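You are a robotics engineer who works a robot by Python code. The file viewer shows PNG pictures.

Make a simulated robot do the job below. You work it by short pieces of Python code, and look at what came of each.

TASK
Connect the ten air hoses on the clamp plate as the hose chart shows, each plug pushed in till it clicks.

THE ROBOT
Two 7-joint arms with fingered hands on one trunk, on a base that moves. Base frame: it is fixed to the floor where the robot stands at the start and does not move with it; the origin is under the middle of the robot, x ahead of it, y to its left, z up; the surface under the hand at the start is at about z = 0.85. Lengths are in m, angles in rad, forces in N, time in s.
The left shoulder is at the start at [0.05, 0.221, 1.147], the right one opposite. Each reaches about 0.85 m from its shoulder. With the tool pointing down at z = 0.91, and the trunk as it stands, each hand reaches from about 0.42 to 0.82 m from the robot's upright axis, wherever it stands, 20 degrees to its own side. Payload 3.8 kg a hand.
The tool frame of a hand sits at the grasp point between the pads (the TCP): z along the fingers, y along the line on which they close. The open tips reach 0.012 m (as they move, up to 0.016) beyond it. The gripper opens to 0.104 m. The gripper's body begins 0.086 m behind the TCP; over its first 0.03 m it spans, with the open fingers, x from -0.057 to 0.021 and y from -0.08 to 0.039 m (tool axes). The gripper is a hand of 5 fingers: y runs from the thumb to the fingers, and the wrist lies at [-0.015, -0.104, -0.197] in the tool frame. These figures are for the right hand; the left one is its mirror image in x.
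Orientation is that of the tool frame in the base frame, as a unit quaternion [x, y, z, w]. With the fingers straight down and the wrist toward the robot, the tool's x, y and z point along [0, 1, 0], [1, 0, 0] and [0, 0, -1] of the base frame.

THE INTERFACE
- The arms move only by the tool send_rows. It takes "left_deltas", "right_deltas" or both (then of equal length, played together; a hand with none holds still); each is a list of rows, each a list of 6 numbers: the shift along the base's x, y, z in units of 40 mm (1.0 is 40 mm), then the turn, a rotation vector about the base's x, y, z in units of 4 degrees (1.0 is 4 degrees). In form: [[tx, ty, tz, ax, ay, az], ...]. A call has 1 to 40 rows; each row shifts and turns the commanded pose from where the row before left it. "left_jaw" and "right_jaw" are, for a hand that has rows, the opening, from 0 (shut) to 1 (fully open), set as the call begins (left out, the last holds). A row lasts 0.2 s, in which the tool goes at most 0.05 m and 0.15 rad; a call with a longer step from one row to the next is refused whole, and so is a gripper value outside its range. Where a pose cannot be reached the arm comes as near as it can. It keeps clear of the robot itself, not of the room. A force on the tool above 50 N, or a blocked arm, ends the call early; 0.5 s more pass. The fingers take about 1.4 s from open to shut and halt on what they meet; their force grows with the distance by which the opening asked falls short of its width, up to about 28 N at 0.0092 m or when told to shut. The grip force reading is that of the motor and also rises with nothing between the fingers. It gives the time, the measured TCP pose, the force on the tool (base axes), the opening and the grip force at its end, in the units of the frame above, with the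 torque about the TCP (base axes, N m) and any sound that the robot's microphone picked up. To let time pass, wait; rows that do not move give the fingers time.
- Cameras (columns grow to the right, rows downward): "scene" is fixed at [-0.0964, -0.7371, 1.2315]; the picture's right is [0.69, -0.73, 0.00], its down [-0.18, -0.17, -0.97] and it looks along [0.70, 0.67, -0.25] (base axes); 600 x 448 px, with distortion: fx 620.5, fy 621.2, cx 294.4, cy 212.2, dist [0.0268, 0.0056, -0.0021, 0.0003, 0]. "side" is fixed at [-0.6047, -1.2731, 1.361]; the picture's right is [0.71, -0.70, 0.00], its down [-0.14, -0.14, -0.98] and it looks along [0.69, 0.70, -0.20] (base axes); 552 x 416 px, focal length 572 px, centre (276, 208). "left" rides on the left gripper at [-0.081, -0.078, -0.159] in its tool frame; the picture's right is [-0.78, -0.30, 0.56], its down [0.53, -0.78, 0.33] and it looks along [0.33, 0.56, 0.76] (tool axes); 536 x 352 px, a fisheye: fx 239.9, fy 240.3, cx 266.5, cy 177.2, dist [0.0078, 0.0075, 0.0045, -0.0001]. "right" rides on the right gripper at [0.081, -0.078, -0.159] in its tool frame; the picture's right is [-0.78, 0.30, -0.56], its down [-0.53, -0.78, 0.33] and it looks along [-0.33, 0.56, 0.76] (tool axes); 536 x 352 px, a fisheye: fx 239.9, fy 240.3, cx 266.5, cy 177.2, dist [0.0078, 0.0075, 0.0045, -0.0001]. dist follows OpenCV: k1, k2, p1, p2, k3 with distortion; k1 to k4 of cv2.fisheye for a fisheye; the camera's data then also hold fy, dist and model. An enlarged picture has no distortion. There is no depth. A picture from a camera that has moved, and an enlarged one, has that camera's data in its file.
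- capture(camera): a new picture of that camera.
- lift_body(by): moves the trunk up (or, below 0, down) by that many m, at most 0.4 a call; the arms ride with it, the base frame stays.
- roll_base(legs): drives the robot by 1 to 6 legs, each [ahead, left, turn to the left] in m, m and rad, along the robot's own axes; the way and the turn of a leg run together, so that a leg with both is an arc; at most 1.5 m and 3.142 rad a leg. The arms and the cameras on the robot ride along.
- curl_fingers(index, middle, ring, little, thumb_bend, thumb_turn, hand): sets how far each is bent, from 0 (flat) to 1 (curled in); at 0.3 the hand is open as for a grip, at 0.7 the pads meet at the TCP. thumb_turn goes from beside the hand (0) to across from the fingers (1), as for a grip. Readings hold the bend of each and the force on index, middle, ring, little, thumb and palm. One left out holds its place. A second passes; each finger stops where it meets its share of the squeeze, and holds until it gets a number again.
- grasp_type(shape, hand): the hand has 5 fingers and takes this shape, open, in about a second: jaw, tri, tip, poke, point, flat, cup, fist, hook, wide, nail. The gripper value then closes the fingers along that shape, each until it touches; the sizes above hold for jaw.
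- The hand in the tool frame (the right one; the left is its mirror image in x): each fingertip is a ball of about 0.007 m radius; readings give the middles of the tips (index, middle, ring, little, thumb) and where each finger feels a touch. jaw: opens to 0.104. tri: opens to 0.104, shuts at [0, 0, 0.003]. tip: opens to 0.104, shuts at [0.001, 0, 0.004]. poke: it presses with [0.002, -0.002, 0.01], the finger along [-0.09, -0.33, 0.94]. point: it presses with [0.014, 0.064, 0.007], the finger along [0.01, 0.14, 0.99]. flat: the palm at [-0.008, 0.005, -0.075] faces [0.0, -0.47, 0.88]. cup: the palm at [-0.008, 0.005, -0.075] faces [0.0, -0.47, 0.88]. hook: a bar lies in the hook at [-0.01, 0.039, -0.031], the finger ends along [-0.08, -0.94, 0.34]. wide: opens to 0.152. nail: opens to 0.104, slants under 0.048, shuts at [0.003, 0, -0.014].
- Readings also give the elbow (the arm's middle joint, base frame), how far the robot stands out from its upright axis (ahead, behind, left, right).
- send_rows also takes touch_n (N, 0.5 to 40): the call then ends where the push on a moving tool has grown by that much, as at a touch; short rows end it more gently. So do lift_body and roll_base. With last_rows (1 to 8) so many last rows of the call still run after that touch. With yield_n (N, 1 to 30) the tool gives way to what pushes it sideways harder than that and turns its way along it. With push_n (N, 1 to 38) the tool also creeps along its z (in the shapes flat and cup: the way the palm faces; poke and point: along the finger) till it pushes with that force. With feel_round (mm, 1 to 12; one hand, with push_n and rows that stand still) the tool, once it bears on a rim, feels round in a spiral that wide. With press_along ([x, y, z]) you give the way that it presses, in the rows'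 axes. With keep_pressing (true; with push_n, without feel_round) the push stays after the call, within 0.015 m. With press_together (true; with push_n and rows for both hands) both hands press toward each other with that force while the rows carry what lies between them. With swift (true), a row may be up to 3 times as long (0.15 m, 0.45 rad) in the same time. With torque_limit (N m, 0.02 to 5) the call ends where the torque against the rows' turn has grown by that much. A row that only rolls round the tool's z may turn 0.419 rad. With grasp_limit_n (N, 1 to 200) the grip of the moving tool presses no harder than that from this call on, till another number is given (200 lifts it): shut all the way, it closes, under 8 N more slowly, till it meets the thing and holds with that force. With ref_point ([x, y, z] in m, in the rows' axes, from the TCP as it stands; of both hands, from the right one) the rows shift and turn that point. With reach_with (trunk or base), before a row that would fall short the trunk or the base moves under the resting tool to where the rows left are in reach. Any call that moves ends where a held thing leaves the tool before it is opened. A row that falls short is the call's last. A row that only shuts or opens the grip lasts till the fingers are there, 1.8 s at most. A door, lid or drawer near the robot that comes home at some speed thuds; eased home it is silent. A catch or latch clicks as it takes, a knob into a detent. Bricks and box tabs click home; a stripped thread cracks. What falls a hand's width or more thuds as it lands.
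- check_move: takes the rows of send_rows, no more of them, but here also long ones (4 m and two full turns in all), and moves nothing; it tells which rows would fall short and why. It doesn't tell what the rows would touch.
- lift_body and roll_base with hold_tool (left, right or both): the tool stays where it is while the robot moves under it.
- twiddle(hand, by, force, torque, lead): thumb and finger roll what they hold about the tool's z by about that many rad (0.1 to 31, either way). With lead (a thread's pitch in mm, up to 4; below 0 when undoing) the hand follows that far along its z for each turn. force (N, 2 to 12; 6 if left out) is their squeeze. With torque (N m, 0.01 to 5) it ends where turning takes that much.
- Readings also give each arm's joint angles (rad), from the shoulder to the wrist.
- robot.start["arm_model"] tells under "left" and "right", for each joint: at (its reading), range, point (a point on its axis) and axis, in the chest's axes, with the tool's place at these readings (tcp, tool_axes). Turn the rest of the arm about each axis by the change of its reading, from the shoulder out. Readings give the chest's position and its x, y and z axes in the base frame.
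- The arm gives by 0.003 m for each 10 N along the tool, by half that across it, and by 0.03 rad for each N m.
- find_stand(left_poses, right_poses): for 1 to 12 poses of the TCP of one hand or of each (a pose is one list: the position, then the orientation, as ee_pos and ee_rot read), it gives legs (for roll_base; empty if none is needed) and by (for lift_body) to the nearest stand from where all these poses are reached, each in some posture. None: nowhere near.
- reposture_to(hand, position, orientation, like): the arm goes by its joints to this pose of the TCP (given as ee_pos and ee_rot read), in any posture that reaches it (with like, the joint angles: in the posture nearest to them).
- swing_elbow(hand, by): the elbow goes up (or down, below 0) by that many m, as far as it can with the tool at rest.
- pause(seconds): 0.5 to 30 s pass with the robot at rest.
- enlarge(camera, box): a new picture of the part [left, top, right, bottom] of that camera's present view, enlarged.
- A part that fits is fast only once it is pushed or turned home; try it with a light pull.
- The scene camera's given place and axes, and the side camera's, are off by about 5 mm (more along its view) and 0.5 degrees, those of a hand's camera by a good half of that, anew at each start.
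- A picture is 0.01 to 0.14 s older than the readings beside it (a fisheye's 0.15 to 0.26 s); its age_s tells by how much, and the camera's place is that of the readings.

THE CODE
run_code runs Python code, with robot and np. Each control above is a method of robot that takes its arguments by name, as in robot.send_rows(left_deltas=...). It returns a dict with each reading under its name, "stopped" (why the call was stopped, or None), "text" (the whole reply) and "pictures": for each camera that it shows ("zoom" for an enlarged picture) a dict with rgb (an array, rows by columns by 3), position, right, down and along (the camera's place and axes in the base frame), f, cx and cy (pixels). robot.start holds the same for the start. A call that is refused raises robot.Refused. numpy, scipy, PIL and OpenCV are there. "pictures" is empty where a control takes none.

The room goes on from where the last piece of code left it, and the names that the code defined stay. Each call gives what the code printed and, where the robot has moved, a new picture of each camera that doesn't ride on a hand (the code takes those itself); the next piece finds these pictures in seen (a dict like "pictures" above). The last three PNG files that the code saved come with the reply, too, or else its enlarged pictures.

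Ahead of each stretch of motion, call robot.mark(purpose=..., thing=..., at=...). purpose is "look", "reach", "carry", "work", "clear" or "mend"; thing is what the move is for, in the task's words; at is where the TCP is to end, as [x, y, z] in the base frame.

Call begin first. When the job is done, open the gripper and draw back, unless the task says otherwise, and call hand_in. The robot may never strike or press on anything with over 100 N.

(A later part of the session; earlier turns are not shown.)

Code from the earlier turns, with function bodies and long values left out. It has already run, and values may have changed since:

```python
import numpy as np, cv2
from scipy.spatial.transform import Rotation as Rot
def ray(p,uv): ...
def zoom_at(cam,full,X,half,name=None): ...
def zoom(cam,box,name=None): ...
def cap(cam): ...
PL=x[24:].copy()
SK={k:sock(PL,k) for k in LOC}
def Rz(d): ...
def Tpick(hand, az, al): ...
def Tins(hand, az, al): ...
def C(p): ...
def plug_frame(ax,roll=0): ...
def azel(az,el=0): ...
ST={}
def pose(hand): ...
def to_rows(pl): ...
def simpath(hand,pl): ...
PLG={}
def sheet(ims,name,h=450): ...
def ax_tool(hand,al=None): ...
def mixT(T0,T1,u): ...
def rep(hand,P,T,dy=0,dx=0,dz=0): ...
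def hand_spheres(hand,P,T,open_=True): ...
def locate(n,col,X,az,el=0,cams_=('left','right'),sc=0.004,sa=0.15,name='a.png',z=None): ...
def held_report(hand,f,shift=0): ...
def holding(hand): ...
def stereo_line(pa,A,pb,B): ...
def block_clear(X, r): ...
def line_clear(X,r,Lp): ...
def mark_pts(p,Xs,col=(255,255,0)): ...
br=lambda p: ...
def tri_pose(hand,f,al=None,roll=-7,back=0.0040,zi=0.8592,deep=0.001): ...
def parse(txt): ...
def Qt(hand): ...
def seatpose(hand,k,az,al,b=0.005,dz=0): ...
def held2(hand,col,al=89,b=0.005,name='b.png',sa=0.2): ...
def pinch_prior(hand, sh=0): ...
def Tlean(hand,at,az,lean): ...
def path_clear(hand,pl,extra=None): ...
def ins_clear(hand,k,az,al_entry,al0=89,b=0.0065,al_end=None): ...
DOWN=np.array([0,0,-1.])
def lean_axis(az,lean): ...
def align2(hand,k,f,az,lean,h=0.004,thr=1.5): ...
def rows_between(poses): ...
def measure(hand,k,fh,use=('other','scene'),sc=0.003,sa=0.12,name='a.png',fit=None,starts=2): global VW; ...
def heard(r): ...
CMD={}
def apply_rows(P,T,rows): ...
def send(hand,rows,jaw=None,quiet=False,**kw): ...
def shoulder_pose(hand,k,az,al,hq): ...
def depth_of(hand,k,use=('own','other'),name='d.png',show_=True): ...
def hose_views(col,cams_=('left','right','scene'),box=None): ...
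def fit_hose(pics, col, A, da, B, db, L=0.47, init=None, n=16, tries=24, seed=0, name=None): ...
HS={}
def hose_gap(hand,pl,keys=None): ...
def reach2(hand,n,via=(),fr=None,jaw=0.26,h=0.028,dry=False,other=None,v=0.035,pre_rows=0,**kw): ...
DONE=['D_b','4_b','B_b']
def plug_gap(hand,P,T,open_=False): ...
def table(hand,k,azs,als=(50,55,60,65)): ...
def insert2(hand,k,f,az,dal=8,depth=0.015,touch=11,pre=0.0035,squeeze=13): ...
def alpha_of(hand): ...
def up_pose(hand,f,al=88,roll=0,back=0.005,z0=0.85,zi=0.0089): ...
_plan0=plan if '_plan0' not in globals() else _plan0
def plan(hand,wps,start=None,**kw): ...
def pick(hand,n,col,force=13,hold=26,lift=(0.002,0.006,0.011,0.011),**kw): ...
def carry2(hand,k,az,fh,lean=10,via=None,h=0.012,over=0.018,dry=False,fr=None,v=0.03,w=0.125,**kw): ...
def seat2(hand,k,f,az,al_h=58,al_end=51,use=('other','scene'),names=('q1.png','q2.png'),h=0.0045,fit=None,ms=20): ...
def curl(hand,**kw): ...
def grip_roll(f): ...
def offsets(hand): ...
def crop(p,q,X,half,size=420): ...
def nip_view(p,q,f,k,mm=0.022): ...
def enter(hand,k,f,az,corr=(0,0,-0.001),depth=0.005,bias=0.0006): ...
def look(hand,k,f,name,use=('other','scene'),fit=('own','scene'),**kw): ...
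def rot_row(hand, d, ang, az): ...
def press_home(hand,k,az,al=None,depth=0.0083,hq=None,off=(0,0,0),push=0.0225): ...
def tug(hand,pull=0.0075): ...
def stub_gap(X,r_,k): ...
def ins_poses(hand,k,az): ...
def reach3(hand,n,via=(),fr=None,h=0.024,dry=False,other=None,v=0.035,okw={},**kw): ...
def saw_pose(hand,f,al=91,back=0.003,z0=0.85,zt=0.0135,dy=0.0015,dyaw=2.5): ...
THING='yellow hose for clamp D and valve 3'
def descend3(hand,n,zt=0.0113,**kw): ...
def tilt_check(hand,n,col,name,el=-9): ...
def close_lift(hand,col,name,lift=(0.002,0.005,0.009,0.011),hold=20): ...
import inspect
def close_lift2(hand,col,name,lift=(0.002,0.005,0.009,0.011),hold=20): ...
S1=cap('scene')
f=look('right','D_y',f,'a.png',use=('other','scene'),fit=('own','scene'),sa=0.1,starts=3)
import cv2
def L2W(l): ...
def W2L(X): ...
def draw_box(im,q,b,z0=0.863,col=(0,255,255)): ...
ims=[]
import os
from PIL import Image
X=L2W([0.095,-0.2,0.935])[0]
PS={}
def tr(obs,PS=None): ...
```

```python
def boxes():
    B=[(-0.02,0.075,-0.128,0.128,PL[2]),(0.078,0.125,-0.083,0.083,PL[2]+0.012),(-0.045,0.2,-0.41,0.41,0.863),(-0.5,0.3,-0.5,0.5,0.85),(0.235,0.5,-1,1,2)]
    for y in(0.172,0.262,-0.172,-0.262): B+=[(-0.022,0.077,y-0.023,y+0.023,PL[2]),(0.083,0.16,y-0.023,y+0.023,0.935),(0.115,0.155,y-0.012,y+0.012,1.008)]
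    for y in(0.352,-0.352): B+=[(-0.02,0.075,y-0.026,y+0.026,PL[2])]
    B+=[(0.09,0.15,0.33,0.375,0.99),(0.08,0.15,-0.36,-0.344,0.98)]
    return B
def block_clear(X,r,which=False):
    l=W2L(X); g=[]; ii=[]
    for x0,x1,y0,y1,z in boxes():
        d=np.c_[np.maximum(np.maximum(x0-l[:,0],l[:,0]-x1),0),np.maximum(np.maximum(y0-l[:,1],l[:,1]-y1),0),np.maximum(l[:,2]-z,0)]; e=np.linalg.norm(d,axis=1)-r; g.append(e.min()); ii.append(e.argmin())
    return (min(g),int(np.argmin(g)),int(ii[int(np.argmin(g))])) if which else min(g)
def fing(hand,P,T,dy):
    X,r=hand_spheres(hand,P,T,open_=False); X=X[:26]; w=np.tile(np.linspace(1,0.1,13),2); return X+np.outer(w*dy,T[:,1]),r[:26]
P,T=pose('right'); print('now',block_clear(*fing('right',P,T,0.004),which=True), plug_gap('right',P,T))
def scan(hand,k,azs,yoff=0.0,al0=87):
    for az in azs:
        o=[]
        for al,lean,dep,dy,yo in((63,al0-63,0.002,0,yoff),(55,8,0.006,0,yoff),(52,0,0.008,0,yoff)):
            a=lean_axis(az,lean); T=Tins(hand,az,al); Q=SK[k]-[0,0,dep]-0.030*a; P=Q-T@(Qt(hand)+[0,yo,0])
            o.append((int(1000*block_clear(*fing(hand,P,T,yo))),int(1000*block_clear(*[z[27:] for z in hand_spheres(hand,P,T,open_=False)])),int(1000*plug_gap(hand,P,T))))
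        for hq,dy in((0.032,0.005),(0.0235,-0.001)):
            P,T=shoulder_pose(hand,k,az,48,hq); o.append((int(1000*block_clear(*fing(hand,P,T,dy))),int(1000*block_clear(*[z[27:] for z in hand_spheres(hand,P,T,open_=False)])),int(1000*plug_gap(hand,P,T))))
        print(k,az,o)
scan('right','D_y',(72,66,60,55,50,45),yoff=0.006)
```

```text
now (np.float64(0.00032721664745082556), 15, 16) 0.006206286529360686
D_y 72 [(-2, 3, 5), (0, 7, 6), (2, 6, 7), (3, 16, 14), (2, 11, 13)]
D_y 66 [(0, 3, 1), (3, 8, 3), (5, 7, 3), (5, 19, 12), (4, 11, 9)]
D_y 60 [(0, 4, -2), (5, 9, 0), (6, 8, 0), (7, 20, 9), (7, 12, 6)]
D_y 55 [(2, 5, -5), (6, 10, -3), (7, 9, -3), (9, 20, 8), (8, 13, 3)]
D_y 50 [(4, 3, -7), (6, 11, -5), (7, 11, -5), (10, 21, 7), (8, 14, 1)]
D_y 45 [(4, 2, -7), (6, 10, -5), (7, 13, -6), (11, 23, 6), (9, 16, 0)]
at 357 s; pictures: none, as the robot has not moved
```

```python
def gaps(hand,P,T,dy,k2='D_b'):
    X,r_=hand_spheres(hand,P,T,open_=False); Xf,rf=fing(hand,P,T,dy)
    g1=line_clear(X,r_,np.array([SK[k2]+[0,0,z] for z in np.linspace(0,0.021,6)]))-0.0055
    g2=line_clear(X,r_,np.array([SK[k2]+[0,0,z] for z in np.linspace(0.026,0.031,3)]))-0.002
    g3=line_clear(X,r_,np.array([SK[k2]+[0,0,z] for z in np.linspace(0.036,0.05,3)]))-0.001
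    return np.round(1000*np.array([block_clear(Xf,rf),block_clear(X[27:],r_[27:]),g1,g2,g3]),1)
P,T=pose('right'); print(gaps('right',P,T,0.004))
tipt=f['ct']+0.027*f['at']; tipn=SK['D_y']+[-0.0039,0.0009,0.0005]
for dyaw in(0,-5,-10):
  for roll in(0,4,8,12):
    R=Rz(dyaw)@Rot.from_rotvec(-np.radians(roll)*azel(72)).as_matrix(); T2=R@T; P2=SK['D_y']+[0,0,-0.002]-R@(tipn-P)
    print(dyaw,roll,gaps('right',P2,T2,0.004),np.round(np.degrees((R@f['ax'])[:2]),1))
```

```text
[ 0.3  5.2 12.1  9.6  6. ]
0 0 [-3.9  2.5 13.7 11.8  9.6] [-13.4 -19.6]
0 4 [-1.9  3.4 10.2  8.2  6.6] [ -9.9 -20.8]
0 8 [0.4 4.4 6.6 4.7 3.7] [ -6.4 -21.9]
0 12 [2.8 5.3 3.  1.3 1.2] [ -3. -23.]
-5 0 [-2.6  2.7 12.5 10.1  6.6] [-15.1 -18.4]
-5 4 [-0.7  3.8  8.9  6.5  3.4] [-11.7 -19.8]
-5 8 [1.5 4.8 5.4 2.7 0.3] [ -8.3 -21.2]
-5 12 [ 3.8  5.8  1.8 -1.1 -2.5] [ -4.9 -22.7]
-10 0 [-1.   2.8 11.5  8.2  3.1] [-16.6 -17. ]
-10 4 [ 0.7  3.9  8.1  4.3 -0.1] [-13.4 -18.7]
-10 8 [ 2.8  5.   4.7  0.4 -3.1] [-10.1 -20.4]
-10 12 [ 5.   6.   1.1 -3.5 -5.5] [ -6.9 -22.2]
at 357 s; pictures: none, as the robot has not moved
```

```python
P,T=pose('right')
ct=np.array([-0.0020,0.0068,0.0050]); at=np.array([-np.sin(np.radians(87.4)),np.sin(np.radians(-2.5)),np.cos(np.radians(87.4))]); at/=np.linalg.norm(at)
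tipt=ct+0.028*at
R=Rot.from_rotvec(-np.radians(10)*azel(72)).as_matrix(); T2=R@T; a=T2@at
P2=SK['D_y']-0.004*a-T2@tipt
print(np.round((P2-P)*1000,1),gaps('right',P2,T2,0.005),np.round(np.degrees(a[:2]),1))
Pc,Tc=CMD['right']
rows=rows_between([(Pc,Tc),(P+[-0.001,0,0.002],T),((P+P2)/2+[0,0,0.002],mixT(T,T2,0.5)),(P2,T2)])
robot.mark(purpose='mend',thing=THING,at=list(map(float,P2)))
r=send('right',rows)
_=cap('left'); f['ct']=ct; f['at']=at
f=look('right','D_y',f,'a.png',use=('other','scene'),fit=('own','scene','other'),sa=0.1,starts=3); print(offsets('right'))
```

```text
[-4.3  3.5  1.9] [ 6.5 10.6  6.2  1.9 -1.9] [ -1.8 -23.7]
t=357.8 ee_pos=[0.7513, -0.286, 0.9427] wrist_force=[-0.1, -0.6, -0.5] finger forces=[13.5, 9.4, 0.0, 0.0, 22.9, 0.0] tips [[10.0, 21.1, 5.8], [-8.4, 18.5, 7.1], [5.4, -4.9, 1.5]] 
held: centre [-0.5  5.6  4. ] tilt 88.2 side -8.6 alts [(35.4, [0.0, 0.0, 0.0]), (35.0, [0.0, -0.0, 0.0]), (34.5, [-0.0, 0.0, 0.0])]
own shift [0.4 0.2] 164 other [0.6 0.7] 283 | tip - socket (mm) [-4.   1.7  5.1] lean (deg) [ -7.5 -22.3]
[-0.5, -0.7, -0.1]
at 358 s; pictures: scene, side, a.png
```

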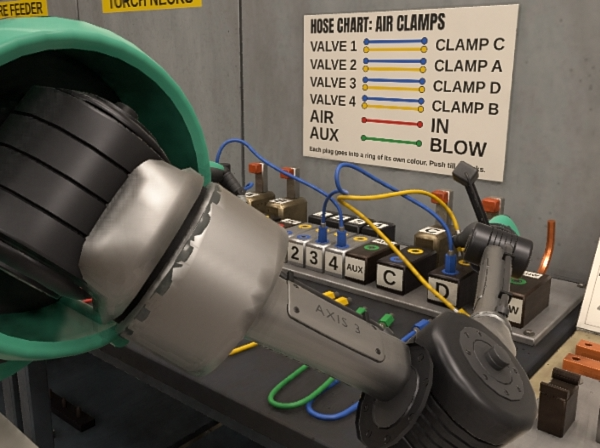

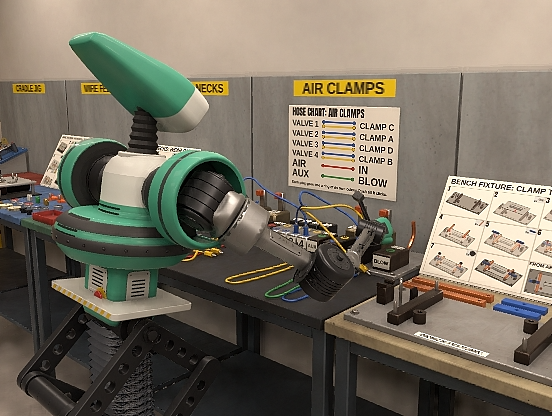

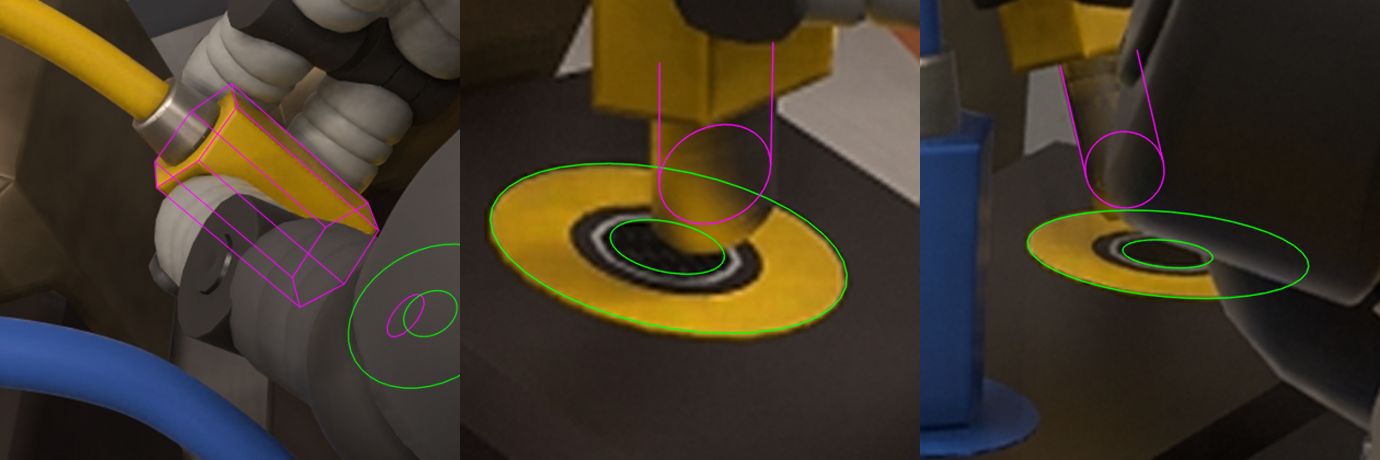

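```python
P,T=pose('right'); tipn=f['tip']+[0,0,-0.0015]
for roll in(0,2,4):
    R=Rot.from_rotvec(-np.radians(roll)*azel(72)).as_matrix(); T2=R@T; P2=SK['D_y']+[0,0,-0.0025]-R@(tipn-P)
    print(roll,gaps('right',P2,T2,0.006),np.round(np.degrees((R@f['ax'])[:2]),1))
print(gaps('right',P,T,0.006))
```

```text
0 [-1.4  3.1  4.2  3.3  3.2] [ -7.5 -22.3]
2 [-0.2  3.5  2.5  1.8  2. ] [ -5.7 -22.9]
4 [1.  4.  0.7 0.4 0.8] [ -4.  -23.4]
[ 5.1  9.3  5.7  1.9 -0.7]
at 358 s; pictures: none, as the robot has not moved
```

```python
P,T=pose('right'); tipn=f['tip']+[0,0,-0.0015]
R=Rot.from_rotvec(-np.radians(3)*azel(72)).as_matrix(); T2=R@T; a=R@f['ax']
m=SK['D_y']+0.0006*azel(72)+[0.0004,0,0]
def at_depth(d): return m+a*d/(-a[2])-R@(tipn-P)
rows=rows_between([(P,T),((P+at_depth(-0.0035))/2,mixT(T,T2,0.5)),(at_depth(-0.0035),T2),(at_depth(-0.0012),T2),(at_depth(0.0012),T2),(at_depth(0.0035),T2)])
robot.mark(purpose='work',thing=THING,at=list(map(float,at_depth(0.0035))))
r=send('right',rows)
_=cap('left')
f=look('right','D_y',f,'a.png',use=('other','scene'),fit=('own','other'),sa=0.08,starts=3); print(offsets('right'),ST['right_ft_torque'])
```

```text
t=359.3 ee_pos=[0.7545, -0.2878, 0.937] wrist_force=[-0.5, -0.6, 0.2] finger forces=[14.2, 8.2, 0.0, 0.0, 23.3, 0.0] tips [[9.1, 19.5, 7.0], [-10.6, 18.2, 7.3], [5.2, -4.3, -0.1]] 
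held: centre [-1.6  3.7  4.5] tilt 87.9 side -7.8 alts [(44.0, [0.0, 0.0, 0.0]), (43.1, [-0.0, -0.0, -0.0]), (42.8, [-0.0, 0.0, -0.0])]
own shift [-0.5  0.7] 212 other [-1.4  2.8] 204 | tip - socket (mm) [ 0.  -0.5 -1.9] lean (deg) [ -4.8 -23. ]
[-2.6, -2.3, 1.9] [-0.03, 0.04, -0.04]
at 360 s; pictures: scene, side, a.png
```

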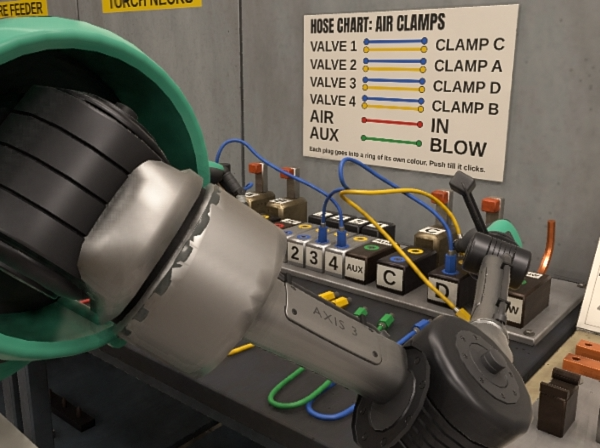

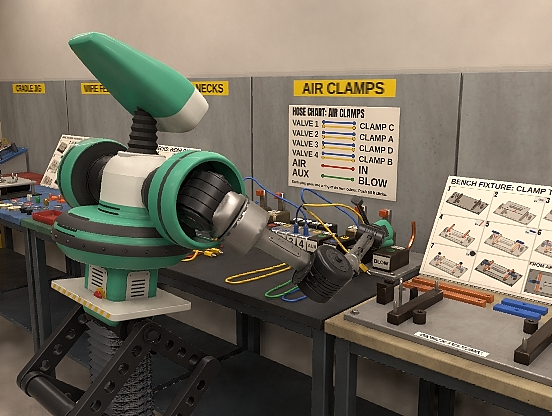

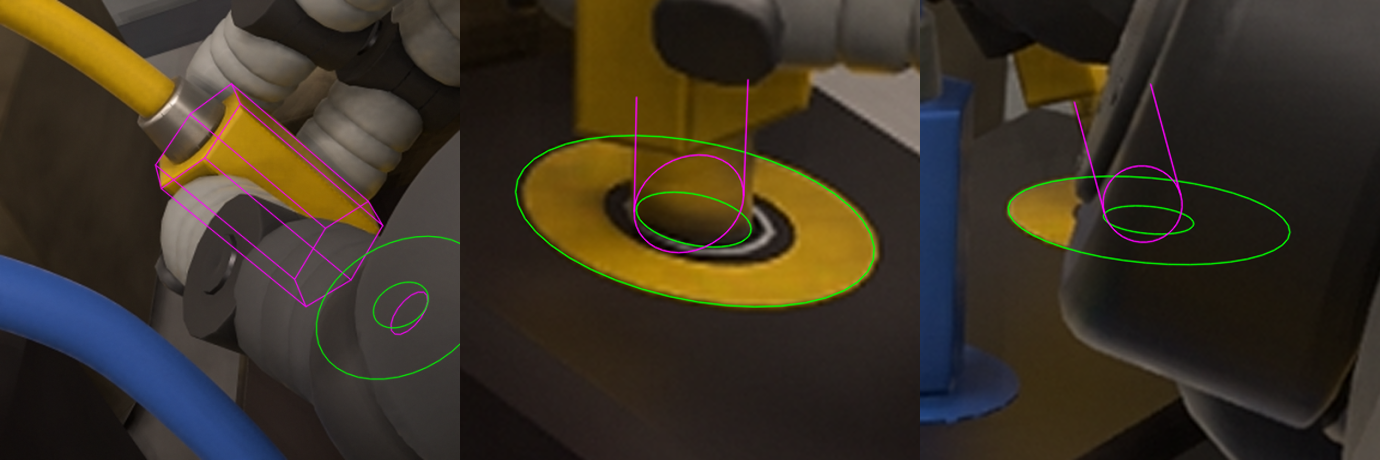

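```python
def erect_rows(hand,f,extra=0.0,pitch=1.0):
    a=f['ax']; lean=np.degrees(np.arccos(-a[2])); az=np.degrees(np.arctan2(-a[1],-a[0])); ah=azel(az); s=(0.0275*np.sin(np.radians(lean))+0.0044)/0.0136+extra
    seq=[(2.2*s,2.0,0),(2.5*s,1.5,0),(2.7*s,1.3,0),(3.2*s,0.8,1),(3.0*s,1.0,3),(-1.0,1.5,4),(-1.8,1.5,3)]
    return [rot_row(hand,(h*ah+d*DOWN)/1000,an*pitch,az) for h,d,an in seq]
rows=erect_rows('right',f)
P,T=pose('right')
for i in range(1,8):
    P2,T2=apply_rows(P,T,rows[:i]); print(np.round((P2-P)*1000,1),gaps('right',P2,T2,0.006), round(np.degrees(np.arccos(-T2[2,2])),1))
```

```text
[ 0.5  2.5 -2. ] [-1.1  2.8  1.2  0.   0.5] 64.2
[ 1.1  5.3 -3.5] [-2.2  2.3 -0.2 -1.4 -0.5] 64.2
[ 1.7  8.4 -4.8] [-3.   1.9 -1.5 -2.6 -2.3] 64.2
[ 2.5 12.  -5.5] [-4.  -0.8 -1.6 -4.4 -4.2] 63.3
[ 3.2 15.5 -6.4] [-4.9 -1.  -0.9 -4.4 -6.5] 60.3
[ 3.  14.6 -7.7] [-4.8  2.   0.2 -3.7 -6.9] 56.4
[ 2.7 12.9 -9. ] [-4.4  4.5  0.6 -3.4 -6.6] 53.5
at 360 s; pictures: none, as the robot has not moved
```

```python
def erect_rows(hand,f,extra=0.0,pitch=1.0):
    a=f['ax']; lean=np.degrees(np.arccos(-a[2])); az=np.degrees(np.arctan2(-a[1],-a[0])); ah=-azel(az); s=(0.0275*np.sin(np.radians(lean))+0.0042)/0.0136+extra
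    seq=[(2.2*s,2.0,0),(2.5*s,1.5,0),(2.7*s,1.3,0),(3.2*s,0.8,1),(3.0*s,1.0,3),(-1.0,1.5,4),(-1.8,1.5,3)]
    return [rot_row(hand,(h*ah+d*DOWN)/1000,an*pitch,az) for h,d,an in seq]
rows=erect_rows('right',f)
P,T=pose('right'); print(gaps('right',P,T,0.006))
for i in range(1,8):
    P2,T2=apply_rows(P,T,rows[:i]); print(np.round((P2-P)*1000,1),gaps('right',P2,T2,0.006), round(np.degrees(np.arccos(-T2[2,2])),1))
```

```text
[0.3 4.  2.6 1.8 1.8]
[-0.5 -2.5 -2. ] [0.1 1.2 2.  2.2 3.4] 64.2
[-1.1 -5.2 -3.5] [ 0.5 -1.   2.2  3.3  4.9] 64.2
[-1.7 -8.2 -4.8] [ 1.3 -2.6  2.6  4.9  6.9] 64.2
[ -2.5 -11.8  -5.5] [ 2.4 -4.2  3.6  6.5  9. ] 63.3
[ -3.1 -15.   -6.4] [ 4.1 -3.4  5.   7.9 10.7] 60.3
[ -2.9 -13.9  -7.7] [ 3.3 -1.2  4.2  7.   9.4] 56.4
[ -2.5 -12.1  -9. ] [2.2 0.9 3.2 5.9 7.7] 53.5
at 360 s; pictures: none, as the robot has not moved
```

```python
def erect_rows(hand,f,extra=0.0,pitch=(1.5,2,2.5,2.5,2,1.5,1)):
    a=f['ax']; lean=np.degrees(np.arccos(-a[2])); az=np.degrees(np.arctan2(-a[1],-a[0])); ah=-azel(az); s=(0.0275*np.sin(np.radians(lean))+0.0042)/0.0136+extra
    seq=[(2.2*s,2.0),(2.5*s,1.5),(2.7*s,1.3),(3.2*s,0.8),(3.0*s,1.0),(-1.0,1.5),(-1.8,1.5)]
    return [rot_row(hand,(h*ah+d*DOWN)/1000,an,az) for (h,d),an in zip(seq,pitch)]
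rows=erect_rows('right',f)
P,T=pose('right'); g=[]
for i in range(1,8):
    P2,T2=apply_rows(P,T,rows[:i]); g.append(gaps('right',P2,T2,0.006))
print(np.array(g).T)
if np.min(g)>-0.5:
    robot.mark(purpose='work',thing=THING,at=list(map(float,P2)))
    r=send('right',rows); _=cap('left')
    f['at']=ax_tool('right',alpha_of('right')+3)
    f=look('right','D_y',f,'a.png',use=('other','scene'),fit=('own','other'),sa=0.2,starts=4); print(offsets('right'),ST['right_ft_torque'],alpha_of('right'))
```

```text
[[0.2 0.7 1.3 2.2 3.8 3.  2.1]
 [2.8 2.8 2.6 2.6 2.3 2.5 2.6]
 [2.3 2.8 3.1 4.  5.2 4.3 3.2]
 [2.1 3.  4.2 6.  7.3 6.7 5.6]
 [3.2 4.2 5.5 7.2 9.1 8.3 7.2]]
t=361.4 ee_pos=[0.7493, -0.3008, 0.9305] wrist_force=[-4.6, 0.0, 5.5] finger forces=[13.3, 6.4, 0.0, 0.0, 23.3, 0.0] tips [[11.2, 20.1, 6.5], [-8.4, 14.9, 6.2], [5.4, 0.9, 0.0]] 
held: centre [3.7 6.3 6.5] tilt 52.9 side -12.0 alts [(49.1, [0.0, 0.0, 0.0]), (48.8, [0.0, 0.0, 0.0]), (48.4, [0.0, -0.0, 0.0]), (47.7, [0.1, 0.0, -0.0])]
own shift [-0.4  0.8] 168 other [ 1.5 -0.2] 269 | tip - socket (mm) [ 0.2 -0.3 -7.9] lean (deg) [ 0.6 -2.5]
[-4.4, 4.4, 2.8] [0.06, 0.06, -0.05] 51.916064396502364
at 361 s; pictures: scene, side, a.png
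```

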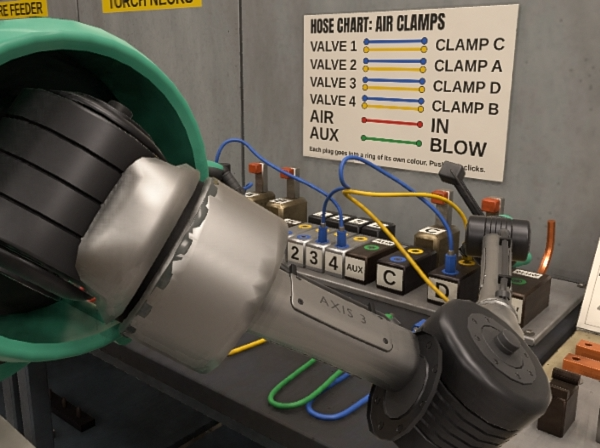

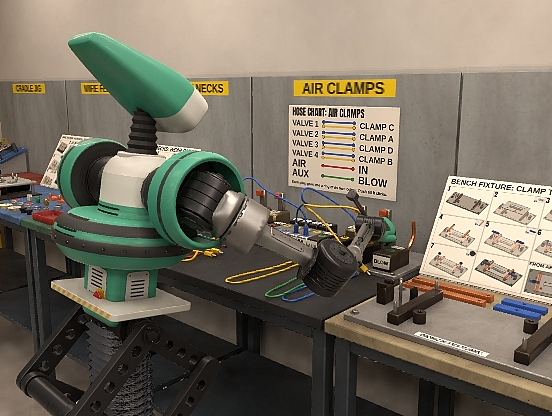

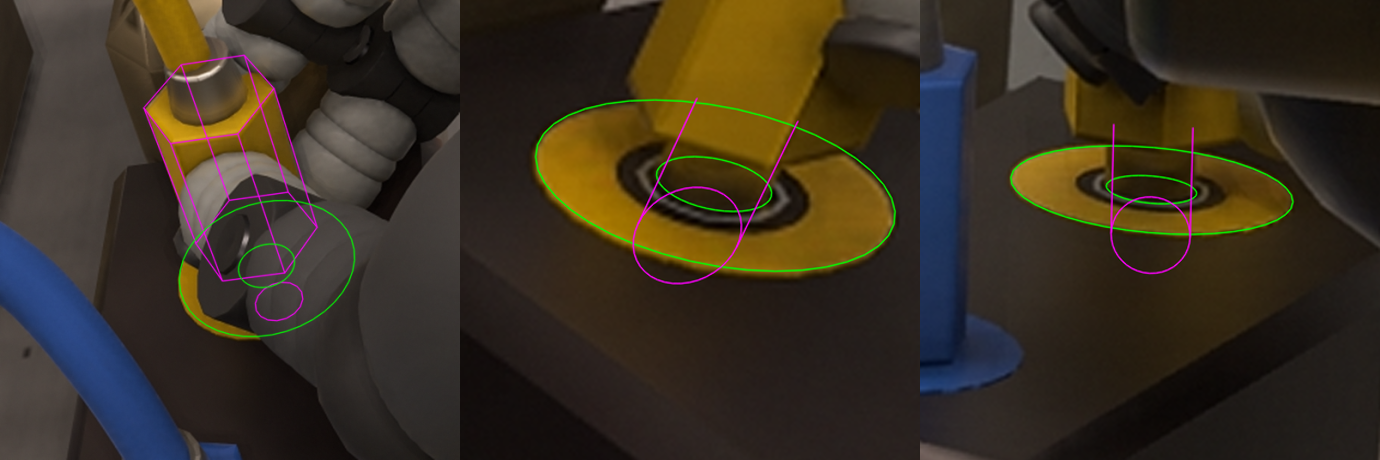

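```python
P,T=pose('right'); P2,T2=shoulder_pose('right','D_y',66,48,0.0317)
print([gaps('right',P+(P2-P)*u,mixT(T,T2,u),0.005).tolist() for u in(0,0.33,0.66,1)], gaps('right',P2-[0,0,0.009],T2,0))
r,ok=press_home('right','D_y',66,al=48); print(ok)
```

```text
[[5.7, 4.4, 2.4, 4.3, 6.1], [4.6, 9.0, 7.0, 6.5, 6.3], [4.7, 14.0, 12.9, 11.1, 7.5], [5.2, 19.4, 19.8, 17.6, 10.4]] [ 4.1 10.7 14.6 13.   8.9]
t=363.2 ee_pos=[0.7567, -0.2994, 0.9443] wrist_force=[0.3, 0.7, -0.7] finger forces=[0.0, 0.0, 0.0, 0.1, 0.1, 0.1] tips [[8.9, 18.4, 3.1], [-7.4, 17.7, 3.2], [-0.1, -19.0, 3.3]] 
t=364.6 ee_pos=[0.7566, -0.2997, 0.9447] wrist_force=[0.5, -1.3, 1.5] finger forces=[4.8, 6.8, 0.0, 0.0, 11.3, 0.0] tips [[9.6, 8.5, 4.2], [-8.7, 10.8, 5.0], [-1.3, -12.7, 2.4]] 
t=365.9 ee_pos=[0.7561, -0.3, 0.9378] wrist_force=[0.5, -2.3, 18.8] finger forces=[11.9, 11.7, 0.1, 0.0, 18.6, 0.0] tips [[9.1, 8.9, 4.4], [-8.7, 10.8, 5.0], [0.4, -11.9, 2.5]] ['heard: snap']
['heard: snap'] [[0.007, 0.0064, 0.0044], [-0.0068, 0.0091, 0.0114], None, None, [0.0019, -0.0074, 0.0052]]
True
at 366 s; pictures: scene, side
```

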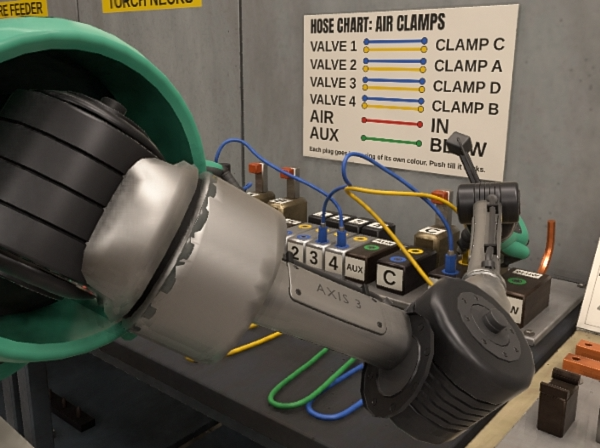

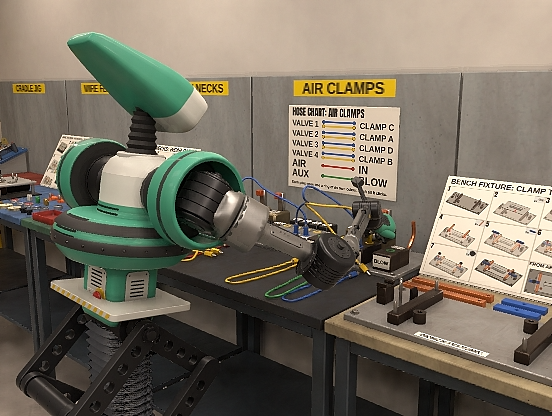

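```python
r=tug('right',0.009); print(ST['right_wrist_force'])
_=cap('left'); S1=cap('scene'); D1=cap('side'); pl_=cap('left'); pr_=cap('right'); sheet([pl_,pr_],'b.png',520)
fd=depth_of('right','D_y',use=('own','other'),name='a.png')
```

```text
t=367.0 ee_pos=[0.7569, -0.3003, 0.9418] wrist_force=[-0.4, -0.6, -10.6] finger forces=[6.0, 10.1, 0.0, 0.0, 15.4, 0.0] tips [[9.2, 8.3, 3.8], [-8.7, 10.8, 5.0], [-1.7, -11.7, 2.9]] 
[-0.4, -0.6, -10.6]
[ 0.3 -2.1] 227 [-0.2  0.7] 242 tip - socket [ -0.6  -0.4 -14. ] lean [-1.8 -1.7] [(21.1, [0.0, 0.0, 0.0]), (20.8, [-0.0, 0.2, 0.0]), (20.7, [-0.1, 0.1, 0.0])]
at 367 s; pictures: scene, side, b.png, a.png
```

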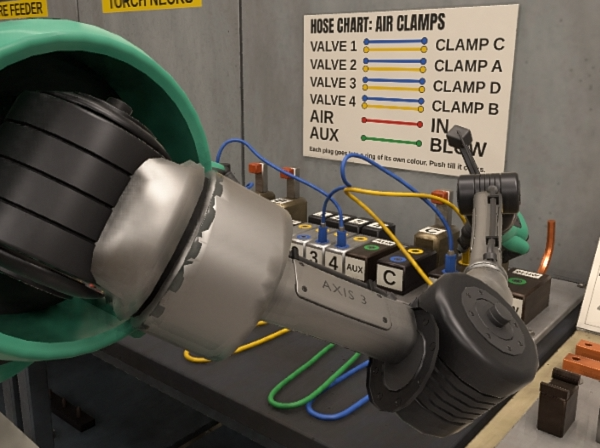

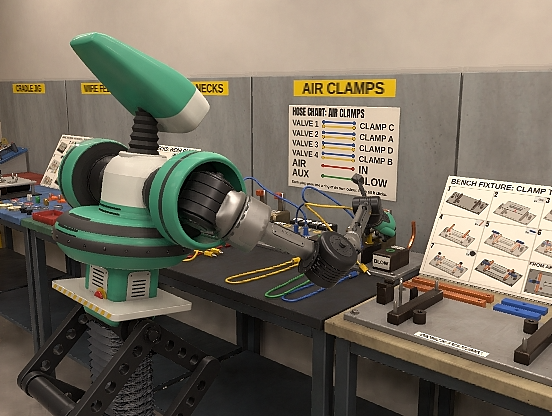

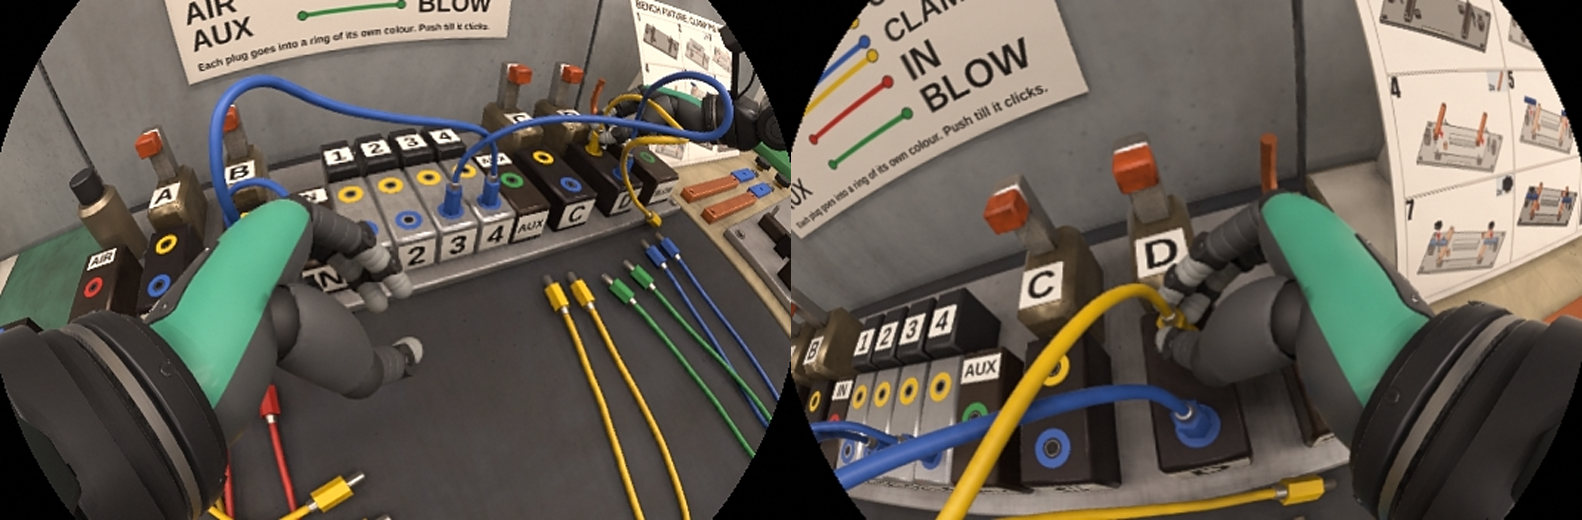

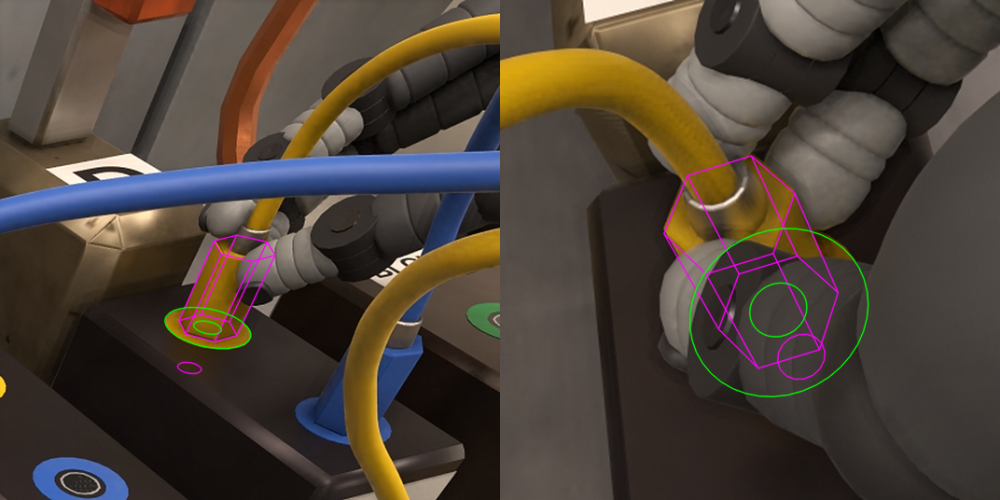

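```python
DONE.append('D_y')
pl_=C(cap('left')); pr_=C(cap('right'))
sc=352/520
R=[ray(pl_,(655*sc,220*sc)),ray(pr_,((1303-791)*sc,490*sc))]
A=sum(np.eye(3)-np.outer(d,d) for o,d in R); b=sum((np.eye(3)-np.outer(d,d))@o for o,d in R); X=np.linalg.solve(A,b); print(X)
f2=locate('y4L','y',X,-60,el=-25,cams_=('left','right'),sc=0.005,sa=0.3,name='a.png')
```

```text
[ 0.65536154 -0.35342827  0.86658015]
y4L [ 0.6578 -0.3511  0.8678] az -93.2 el -30.3 roll 5 cost -72.8 
[(72.8, [0.0, 0.0, 0.0]), (72.0, [0.0, 0.0, -0.0]), (71.9, [-0.1, 0.0, -0.1]), (70.0, [-0.1, 0.0, 0.0])]
at 367 s; pictures: a.png
```

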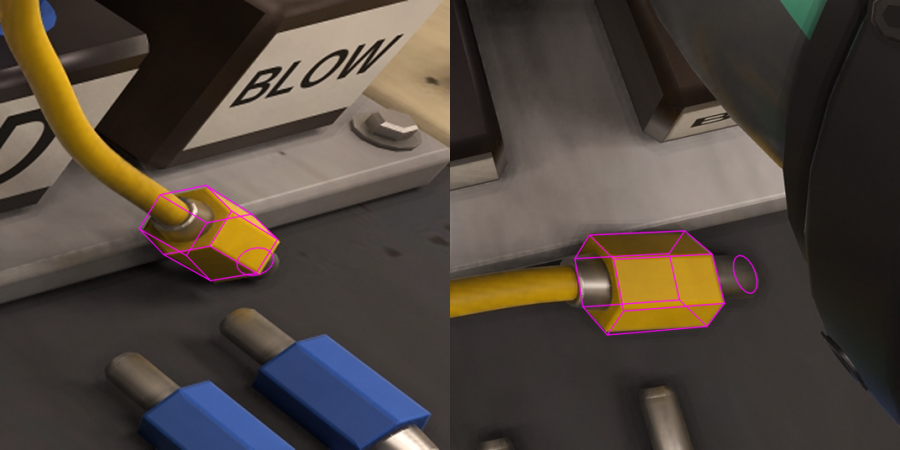

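```python
print(robot.start['arm_model']['left'].keys() if isinstance(robot.start['arm_model']['left'],dict) else type(robot.start['arm_model']['left']))
am=robot.start['arm_model']['left']
print([j['range'] for j in am['joints']] if 'joints' in am else am)
def Tfor(hand,ax,tilt,roll=0):
    # hand pose for a plug with axis ax: in-hand tilt, roll>0 lifts the fingers' side
    az=np.degrees(np.arctan2(ax[1],ax[0])); el=np.degrees(np.arcsin(ax[2])); T=Tpick(hand,az,tilt-el)
    y=T[:,1]; s=np.sign(np.cross(ax,y)[2])
    return Rot.from_rotvec(s*np.radians(roll)*np.array(ax)).as_matrix()@T
f2=PLG['y4L']
for tilt in(72,80):
  for roll in(0,15,30,45):
    T=Tfor('left',f2['ax'],tilt,roll); P=f2['c']-0.003*f2['ax']-T@Qt('left')
    X,r_=hand_spheres('left',P,T,open_=False); Xf,rf=fing('left',P,T,0.005)
    print(tilt,roll,np.round(T[:,2],2),int(1000*block_clear(Xf,rf)),int(1000*block_clear(X[27:],r_[27:])),int(1000*plug_gap('left',P,T)),rep('left',P,T),rep('left',P,T,dy=-0.1))
```

```text
dict_keys(['at', 'range', 'point', 'axis', 'slides', 'tcp', 'tool_axes'])
{'at': [1.43134, 0.73129, -0.4112, 1.72578, 0.93637, -2.0101, 0.45379], 'range': [[-1.15192, 2.96706], [-0.40143, 2.56563], [-2.56563, 2.56563], [0.03491, 2.51327], [-2.86234, 2.86234], [-2.00713, 2.00713], [-3.00197, 3.00197]], 'point': [[0.0396, 0.152, 0.0002], [0.0396, 0.2211, 0.0002], [0.1042, 0.2796, -0.0088], [0.2665, 0.4073, -0.0042], [0.3185, 0.3837, 0.0888], [0.3794, 0.2952, 0.2842], [0.4183, 0.2952, 0.2454]], 'axis': [[0.0, -1.0, 0.0], [0.1387, 0.0, 0.9903], [-0.7372, -0.6678, 0.1032], [0.5507, -0.6823, -0.4808], [-0.2731, 0.3971, -0.8762], [-0.3089, -0.8988, -0.3111], [-0.7085, -0.0008, 0.7058]], 'slides': [False, False, False, False, False, False, False], 'tcp': [0.5106, 0.2804, 0.1036], 'tool_axes': [[-0.0006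, 1.0, 0.0005], [0.99, 0.0005, 0.1411], [0.1411, 0.0006, -0.99]]}
72 0 [ 0.01  0.21 -0.98] 9 -4 42 None None
72 15 [-0.23  0.21 -0.95] 13 -7 37 None None
72 30 [-0.47  0.18 -0.87] 14 -38 33 None None
72 45 [-0.67  0.11 -0.74] 13 -20 19 None None
80 0 [ 0.02  0.35 -0.94] 8 -8 47 None None
80 15 [-0.24  0.34 -0.91] 12 -10 43 None None
80 30 [-0.48  0.31 -0.82] 14 -34 40 None None
80 45 [-0.68  0.24 -0.69] 10 -40 32 None None
at 367 s; pictures: none, as the robot has not moved
```

```python
def Tins2(hand,az,al,roll=0):
    s=-1 if hand=='right' else 1
    return Rot.from_rotvec(s*np.radians(roll)*azel(az)).as_matrix()@Tins(hand,az,al)
def allgaps(hand,P,T,dy=0,done=None,open_=False):
    X,r_=hand_spheres(hand,P,T,open_=open_); Xf,rf=fing(hand,P,T,dy); done=DONE if done is None else done
    g=np.array([[line_clear(X,r_,np.array([SK[k]+[0,0,z] for z in np.linspace(0,0.021,6)]))-0.0055,line_clear(X,r_,np.array([SK[k]+[0,0,z] for z in np.linspace(0.026,0.031,3)]))-0.002,line_clear(X,r_,np.array([SK[k]+[0,0,z] for z in np.linspace(0.036,0.05,3)]))-0.001] for k in done]).min(0)
    return np.round(1000*np.r_[block_clear(Xf,rf),block_clear(X[27:],r_[27:]),min(g[:2]),g[2]]).astype(int)
def scan2(hand,k,azs,rolls=(0,),yo=0.002,al0=82,done=None,ale=60):
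    done=[d for d in (DONE if done is None else done) if d!=k]
    for az in azs:
      for ro in rolls:
        o=[]
        for al,lean,dep in((ale,al0-ale,0.003),(ale-8,4,0.005),(ale-12,0,0.008)):
            T=Tins2(hand,az,al,ro); a=T@ax_tool(hand,al+lean) if dep<0.004 else lean_axis(az,lean); P=SK[k]-[0,0,dep]-0.030*a-T@(Qt(hand)+[0,yo,0]); o.append(allgaps(hand,P,T,yo,done))
        T=Tins2(hand,az,48,ro/2)
        for hq,dy in((0.032,0.005),(0.0235,-0.001)): o.append(allgaps(hand,SK[k]+[0,0,hq]-T@Qt(hand),T,dy,done,open_=False))
        o=np.array(o); print(hand,k,az,ro,'entry',o[0],'erect',o[1:3].min(0),'press',o[3:].min(0))
scan2('right','3_y',(45,60,75,90,105),rolls=(0,-12))
```

```text
right 3_y 45 0 entry [ 4  0 -7 -9] erect [ 8  8 -8 -7] press [10 10 -8 -9]
right 3_y 45 -12 entry [ 0 -3 -7 -2] erect [  6   6  -8 -10] press [  8   9  -8 -11]
right 3_y 60 0 entry [ 3  0 -1  1] erect [ 7  8 -1  3] press [ 8 10  1  4]
right 3_y 60 -12 entry [-3 -3  5  5] erect [4 6 0 4] press [7 9 2 5]
right 3_y 75 0 entry [ 2  0 13 -3] erect [ 3  8 13  2] press [ 5 10 16  5]
right 3_y 75 -12 entry [-4 -3 18  9] erect [-1  6 14 11] press [ 3  9 16  9]
right 3_y 90 0 entry [ 1  0 15  4] erect [ 1  7 18  8] press [ 3  6 20 11]
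right 3_y 90 -12 entry [-4 -4 26 19] erect [-2  6 23 18] press [ 1  6 23 16]
right 3_y 105 0 entry [ 1 -9 20 17] erect [ 0 -4 23 19] press [ 2 -2 26 21]
right 3_y 105 -12 entry [ -4 -10  28  29] erect [-3 -5 25 26] press [ 0 -3 26 25]
at 367 s; pictures: none, as the robot has not moved
```

```python
ps=[cap('left'),cap('right'),zoom('scene',[280,120,520,299]),zoom('side',[260,170,400,275])]
f2=PLG['y4L']; UPv=np.array([0,0,1.])
HS['y4']=fit_hose(ps,'y',SK['D_y']+0.033*UPv,UPv,f2['c']-0.02*f2['ax'],-f2['ax'],tries=14,name='a.png')
HS['3Db']=fit_hose(ps,'b',SK['D_b']+0.033*UPv,UPv,SK['3_b']+0.033*UPv,UPv,init=None,tries=14,name='b.png')
print(np.round(HS['y4'][::2],3).tolist()); print(np.round(HS['3Db'][::2],3).tolist()); print(np.round(HS['4Bb'][::2],3).tolist())
```

```text
costs [41.7 42.5 53.  61.8]
costs [32.  32.  33.  33.6]
[[0.758, -0.297, 0.945], [0.754, -0.294, 0.973], [0.738, -0.282, 0.996], [0.716, -0.271, 1.012], [0.69, -0.264, 1.023], [0.662, -0.258, 1.029], [0.635, -0.248, 1.034], [0.615, -0.228, 1.037], [0.61, -0.201, 1.032], [0.623, -0.188, 1.013], [0.639, -0.198, 0.991], [0.649, -0.218, 0.973], [0.655, -0.24, 0.953], [0.657, -0.262, 0.933], [0.659, -0.284, 0.913], [0.66, -0.308, 0.894], [0.659, -0.334, 0.878]]
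[[0.703, -0.3, 0.945], [0.701, -0.295, 0.973], [0.695, -0.28, 0.997], [0.685, -0.263, 1.017], [0.672, -0.246, 1.036], [0.656, -0.233, 1.053], [0.635, -0.223, 1.069], [0.614, -0.21, 1.083], [0.603, -0.187, 1.086], [0.607, -0.165, 1.072], [0.621, -0.153, 1.05], [0.64, -0.141, 1.031], [0.659, -0.124, 1.019], [0.673, -0.102, 1.009], [0.681, -0.081, 0.993], [0.688, -0.064, 0.972], [0.69, -0.059, 0.945]]
[[0.693, -0.101, 0.945], [0.691, -0.098, 0.975], [0.68, -0.085, 1.0], [0.665, -0.066, 1.018], [0.647, -0.048, 1.035], [0.622, -0.04, 1.048], [0.594, -0.036, 1.057], [0.569, -0.02, 1.06], [0.563, 0.008, 1.058], [0.581, 0.032, 1.055], [0.606, 0.049, 1.052], [0.627, 0.069, 1.048], [0.643, 0.093, 1.041], [0.656, 0.115, 1.027], [0.668, 0.128, 1.003], [0.678, 0.133, 0.975], [0.68, 0.133, 0.945]]
at 367 s; pictures: none, as the robot has not moved
```

```python
f2=PLG['y4L']
def gpose(hand,f,tilt=78,roll=0,back=0.003,deep=0.0):
    T=Tfor(hand,f['ax'],tilt,roll); return f['c']-back*f['ax']-T@(Qt(hand)+[0,0,-deep]),T
def hexroll(f,T):
    g={'at':T.T@f['ax'],'ut':T.T@plug_frame(f['ax'],f['roll'])[1]}; return grip_roll(g)
for tilt in(74,80):
  for roll in(0,15,25,35):
    P,T=gpose('right',f2,tilt,roll); X,r_=hand_spheres('right',P,T,open_=False)
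    print(tilt,roll,np.round(T[:,2],2),allgaps('right',P,T,0.005),'hexroll %.0f'%hexroll(f2,T),[int(1000*line_clear(X,r_,HS[k])) for k in('y4','3Db')],rep('right',P,T))
print(PLG.keys())
```

```text
74 0 [ 0.01  0.25 -0.97] [-9  0 31 43] hexroll 5 [6, 43] ([1.11, 0.74, -0.97, 1.54, 0.86, -1.07, 0.82], 0.94, [0.27, -0.58, 1.03])
74 15 [ 0.26  0.22 -0.94] [-8  9 36 49] hexroll -10 [6, 48] ([0.95, 0.78, -0.92, 1.73, 0.46, -1.0, 1.14], 0.79, [0.24, -0.59, 1.0])
74 25 [ 0.42  0.18 -0.89] [ 0  8 39 53] hexroll -20 [6, 52] ([0.83, 0.76, -0.88, 1.8, 0.15, -1.0, 1.33], 0.71, [0.23, -0.58, 0.98])
74 35 [ 0.56  0.13 -0.82] [ 5  6 42 57] hexroll 30 [6, 56] ([0.7, 0.7, -0.83, 1.83, -0.17, -1.01, 1.48], 0.68, [0.21, -0.57, 0.96])
80 0 [ 0.02  0.35 -0.94] [-10   0  34  49] hexroll 5 [6, 49] ([1.06, 0.76, -0.92, 1.53, 0.94, -1.0, 0.79], 0.98, [0.26, -0.58, 1.02])
80 15 [ 0.27  0.32 -0.91] [-8  9 38 54] hexroll -10 [6, 53] ([0.89, 0.81, -0.87, 1.73, 0.52, -0.89, 1.13], 0.79, [0.23, -0.6, 1.0])
80 25 [ 0.43  0.28 -0.86] [ 0  8 41 57] hexroll -20 [6, 56] ([0.77, 0.79, -0.82, 1.8, 0.18, -0.87, 1.34], 0.71, [0.22, -0.59, 0.98])
80 35 [ 0.58  0.23 -0.78] [ 4  6 44 60] hexroll 30 [6, 59] ([0.63, 0.72, -0.75, 1.83, -0.16, -0.87, 1.51], 0.68, [0.2, -0.58, 0.95])
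dict_keys(['b4L', 'b4R', 'y4L', 'y4R', 'b1L', 'b1R', 'y2a', 'y2b', 'rL', 'rR', 'y1a', 'y1b', 'b2L', 'b3L', 'b2R', 'b3R', 'y3L', 'y3R', 'gL', 'gR', 'P2', 'P1', 'P3', 'P1b', 'tmp', 'chk'])
at 367 s; pictures: none, as the robot has not moved
```

```python
_=locate('b4R','b',[0.611,-0.35,0.857],0,cams_=('left',),z=0.0005,name=None or 'a.png'); _=locate('b4L','b',[0.607,-0.313,0.857],0,cams_=('left',),z=0.0005,name='b.png')
def lying_gap(X,r_,names):
    g=[]
    for n in names:
        f=PLG[n]; g+= [line_clear(X,r_,np.array([f['c']+s*f['ax'] for s in np.linspace(-0.009,0.009,5)]))-0.005, line_clear(X,r_,np.array([f['c']+s*f['ax'] for s in np.linspace(0.012,0.024,4)]))-0.001]
    return min(g)
def hs_open(hand,P,T,half=0.018):
    X,r_=hand_spheres(hand,P,T,open_=False); L=(X-P)@T
    return X,r_,L
X,r_,L=hs_open('right',*pose('right')); print([(i,np.round(L[i]*1000).astype(int).tolist(),int(r_[i]*1000)) for i in range(26,len(L)) if L[i,1]<-0.005 and L[i,2]>-0.06])
```

```text
b4R [ 0.6123 -0.3498  0.8571] az 1.9 el 1.0 roll 60 cost -29.0 
[(29.0, [0.0, 0.0, 0.0]), (28.8, [0.1, -0.1, -0.1]), (28.7, [0.0, -0.1, -0.1]), (1.6, [-0.0, 0.0, 0.0])]
b4L [ 0.6076 -0.3138  0.8571] az 1.5 el 0.6 roll -1 cost -23.0 
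[(23.0, [0.0, 0.0, 0.0]), (22.2, [-0.1, 0.3, 0.1]), (22.0, [-0.1, 0.3, 0.1]), (21.7, [-0.1, 0.3, 0.1])]
[(36, [-26, -8, -35], 8), (37, [-26, -8, -42], 7), (38, [-25, -7, -48], 7), (39, [-25, -7, -55], 7), (48, [-38, -8, -43], 8), (49, [-38, -8, -49], 7), (50, [-37, -8, -55], 7), (52, [0, -14, 3], 7), (53, [0, -17, -4], 8), (54, [0, -19, -11], 9), (55, [0, -22, -18], 10), (56, [0, -24, -25], 10), (57, [0, -26, -33], 10), (58, [0, -27, -40], 10), (59, [0, -29, -48], 10), (60, [0, -31, -55], 11)]
at 367 s; pictures: a.png, b.png
```

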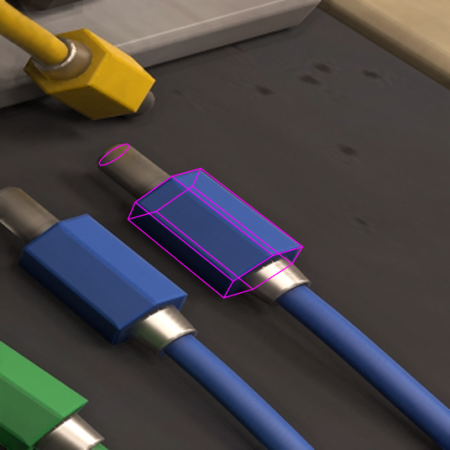

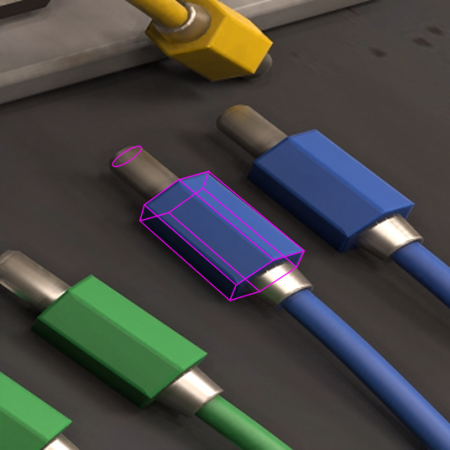

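```python
f2=PLG['y4L']
Pg,Tg=gpose('right',f2,78,30,back=0.0042); Pg=Pg+0.0015*Tg[:,1]
P,T=pose('right')
w1=P-0.03*azel(66)+[0,0,0.012]; w2=np.array([0.70,-0.372,0.975]); w3=Pg-0.065*Tg[:,2]+[0.005,-0.006,0]; pre=Pg-0.022*Tg[:,2]
wps=[(w1,T),(w2,mixT(T,Tg,0.45)),(w3,Tg),(pre,Tg,0.016)]
pl=_plan0('right',wps,v=0.03,w=0.12,start=(P,T)); rows=to_rows(pl); print(len(rows))
for p_,t_ in pl[0]:
    X,r_=hand_spheres('right',p_,t_,open_=False); print(np.round(p_,3),allgaps('right',p_,t_,0.005),[int(1000*line_clear(X,r_,HS[k])) for k in('y4','3Db')],int(1000*lying_gap(X,r_,['b4R','b4L'])))
X,r_=hand_spheres('right',Pg,Tg,open_=False); print(allgaps('right',Pg,Tg,0.004),int(1000*lying_gap(X-0.003*Tg[:,1],r_,['b4R','b4L'])))
o=simpath('right',pl); print(max(x[1] for x in o),np.round(o[-1][0],2))
```

```text
11
[ 0.754 -0.307  0.945] [10 18  3  3] [3, 12] 112
[ 0.744 -0.324  0.952] [14 27 16 14] [14, 18] 113
[ 0.727 -0.345  0.962] [26 40 31 28] [38, 29] 117
[ 0.708 -0.362  0.968] [44 46 47 44] [61, 45] 111
[ 0.686 -0.37   0.964] [42 41 59 56] [75, 57] 97
[ 0.662 -0.37   0.95 ] [30 40 59 61] [61, 61] 76
[ 0.642 -0.369  0.934] [30 49 64 68] [52, 69] 55
[ 0.636 -0.365  0.919] [28 52 64 69] [43, 69] 39
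[ 0.641 -0.36   0.906] [19 39 56 64] [29, 63] 26
[ 0.645 -0.355  0.896] [13 28 50 60] [18, 60] 17
[ 0.647 -0.354  0.892] [11 25 48 58] [14, 58] 15
[ 2  6 41 56] 0
0.00012355717618329684 [ 0.77  0.83 -0.85  1.9   0.05 -0.96  1.46]
at 367 s; pictures: none, as the robot has not moved
```

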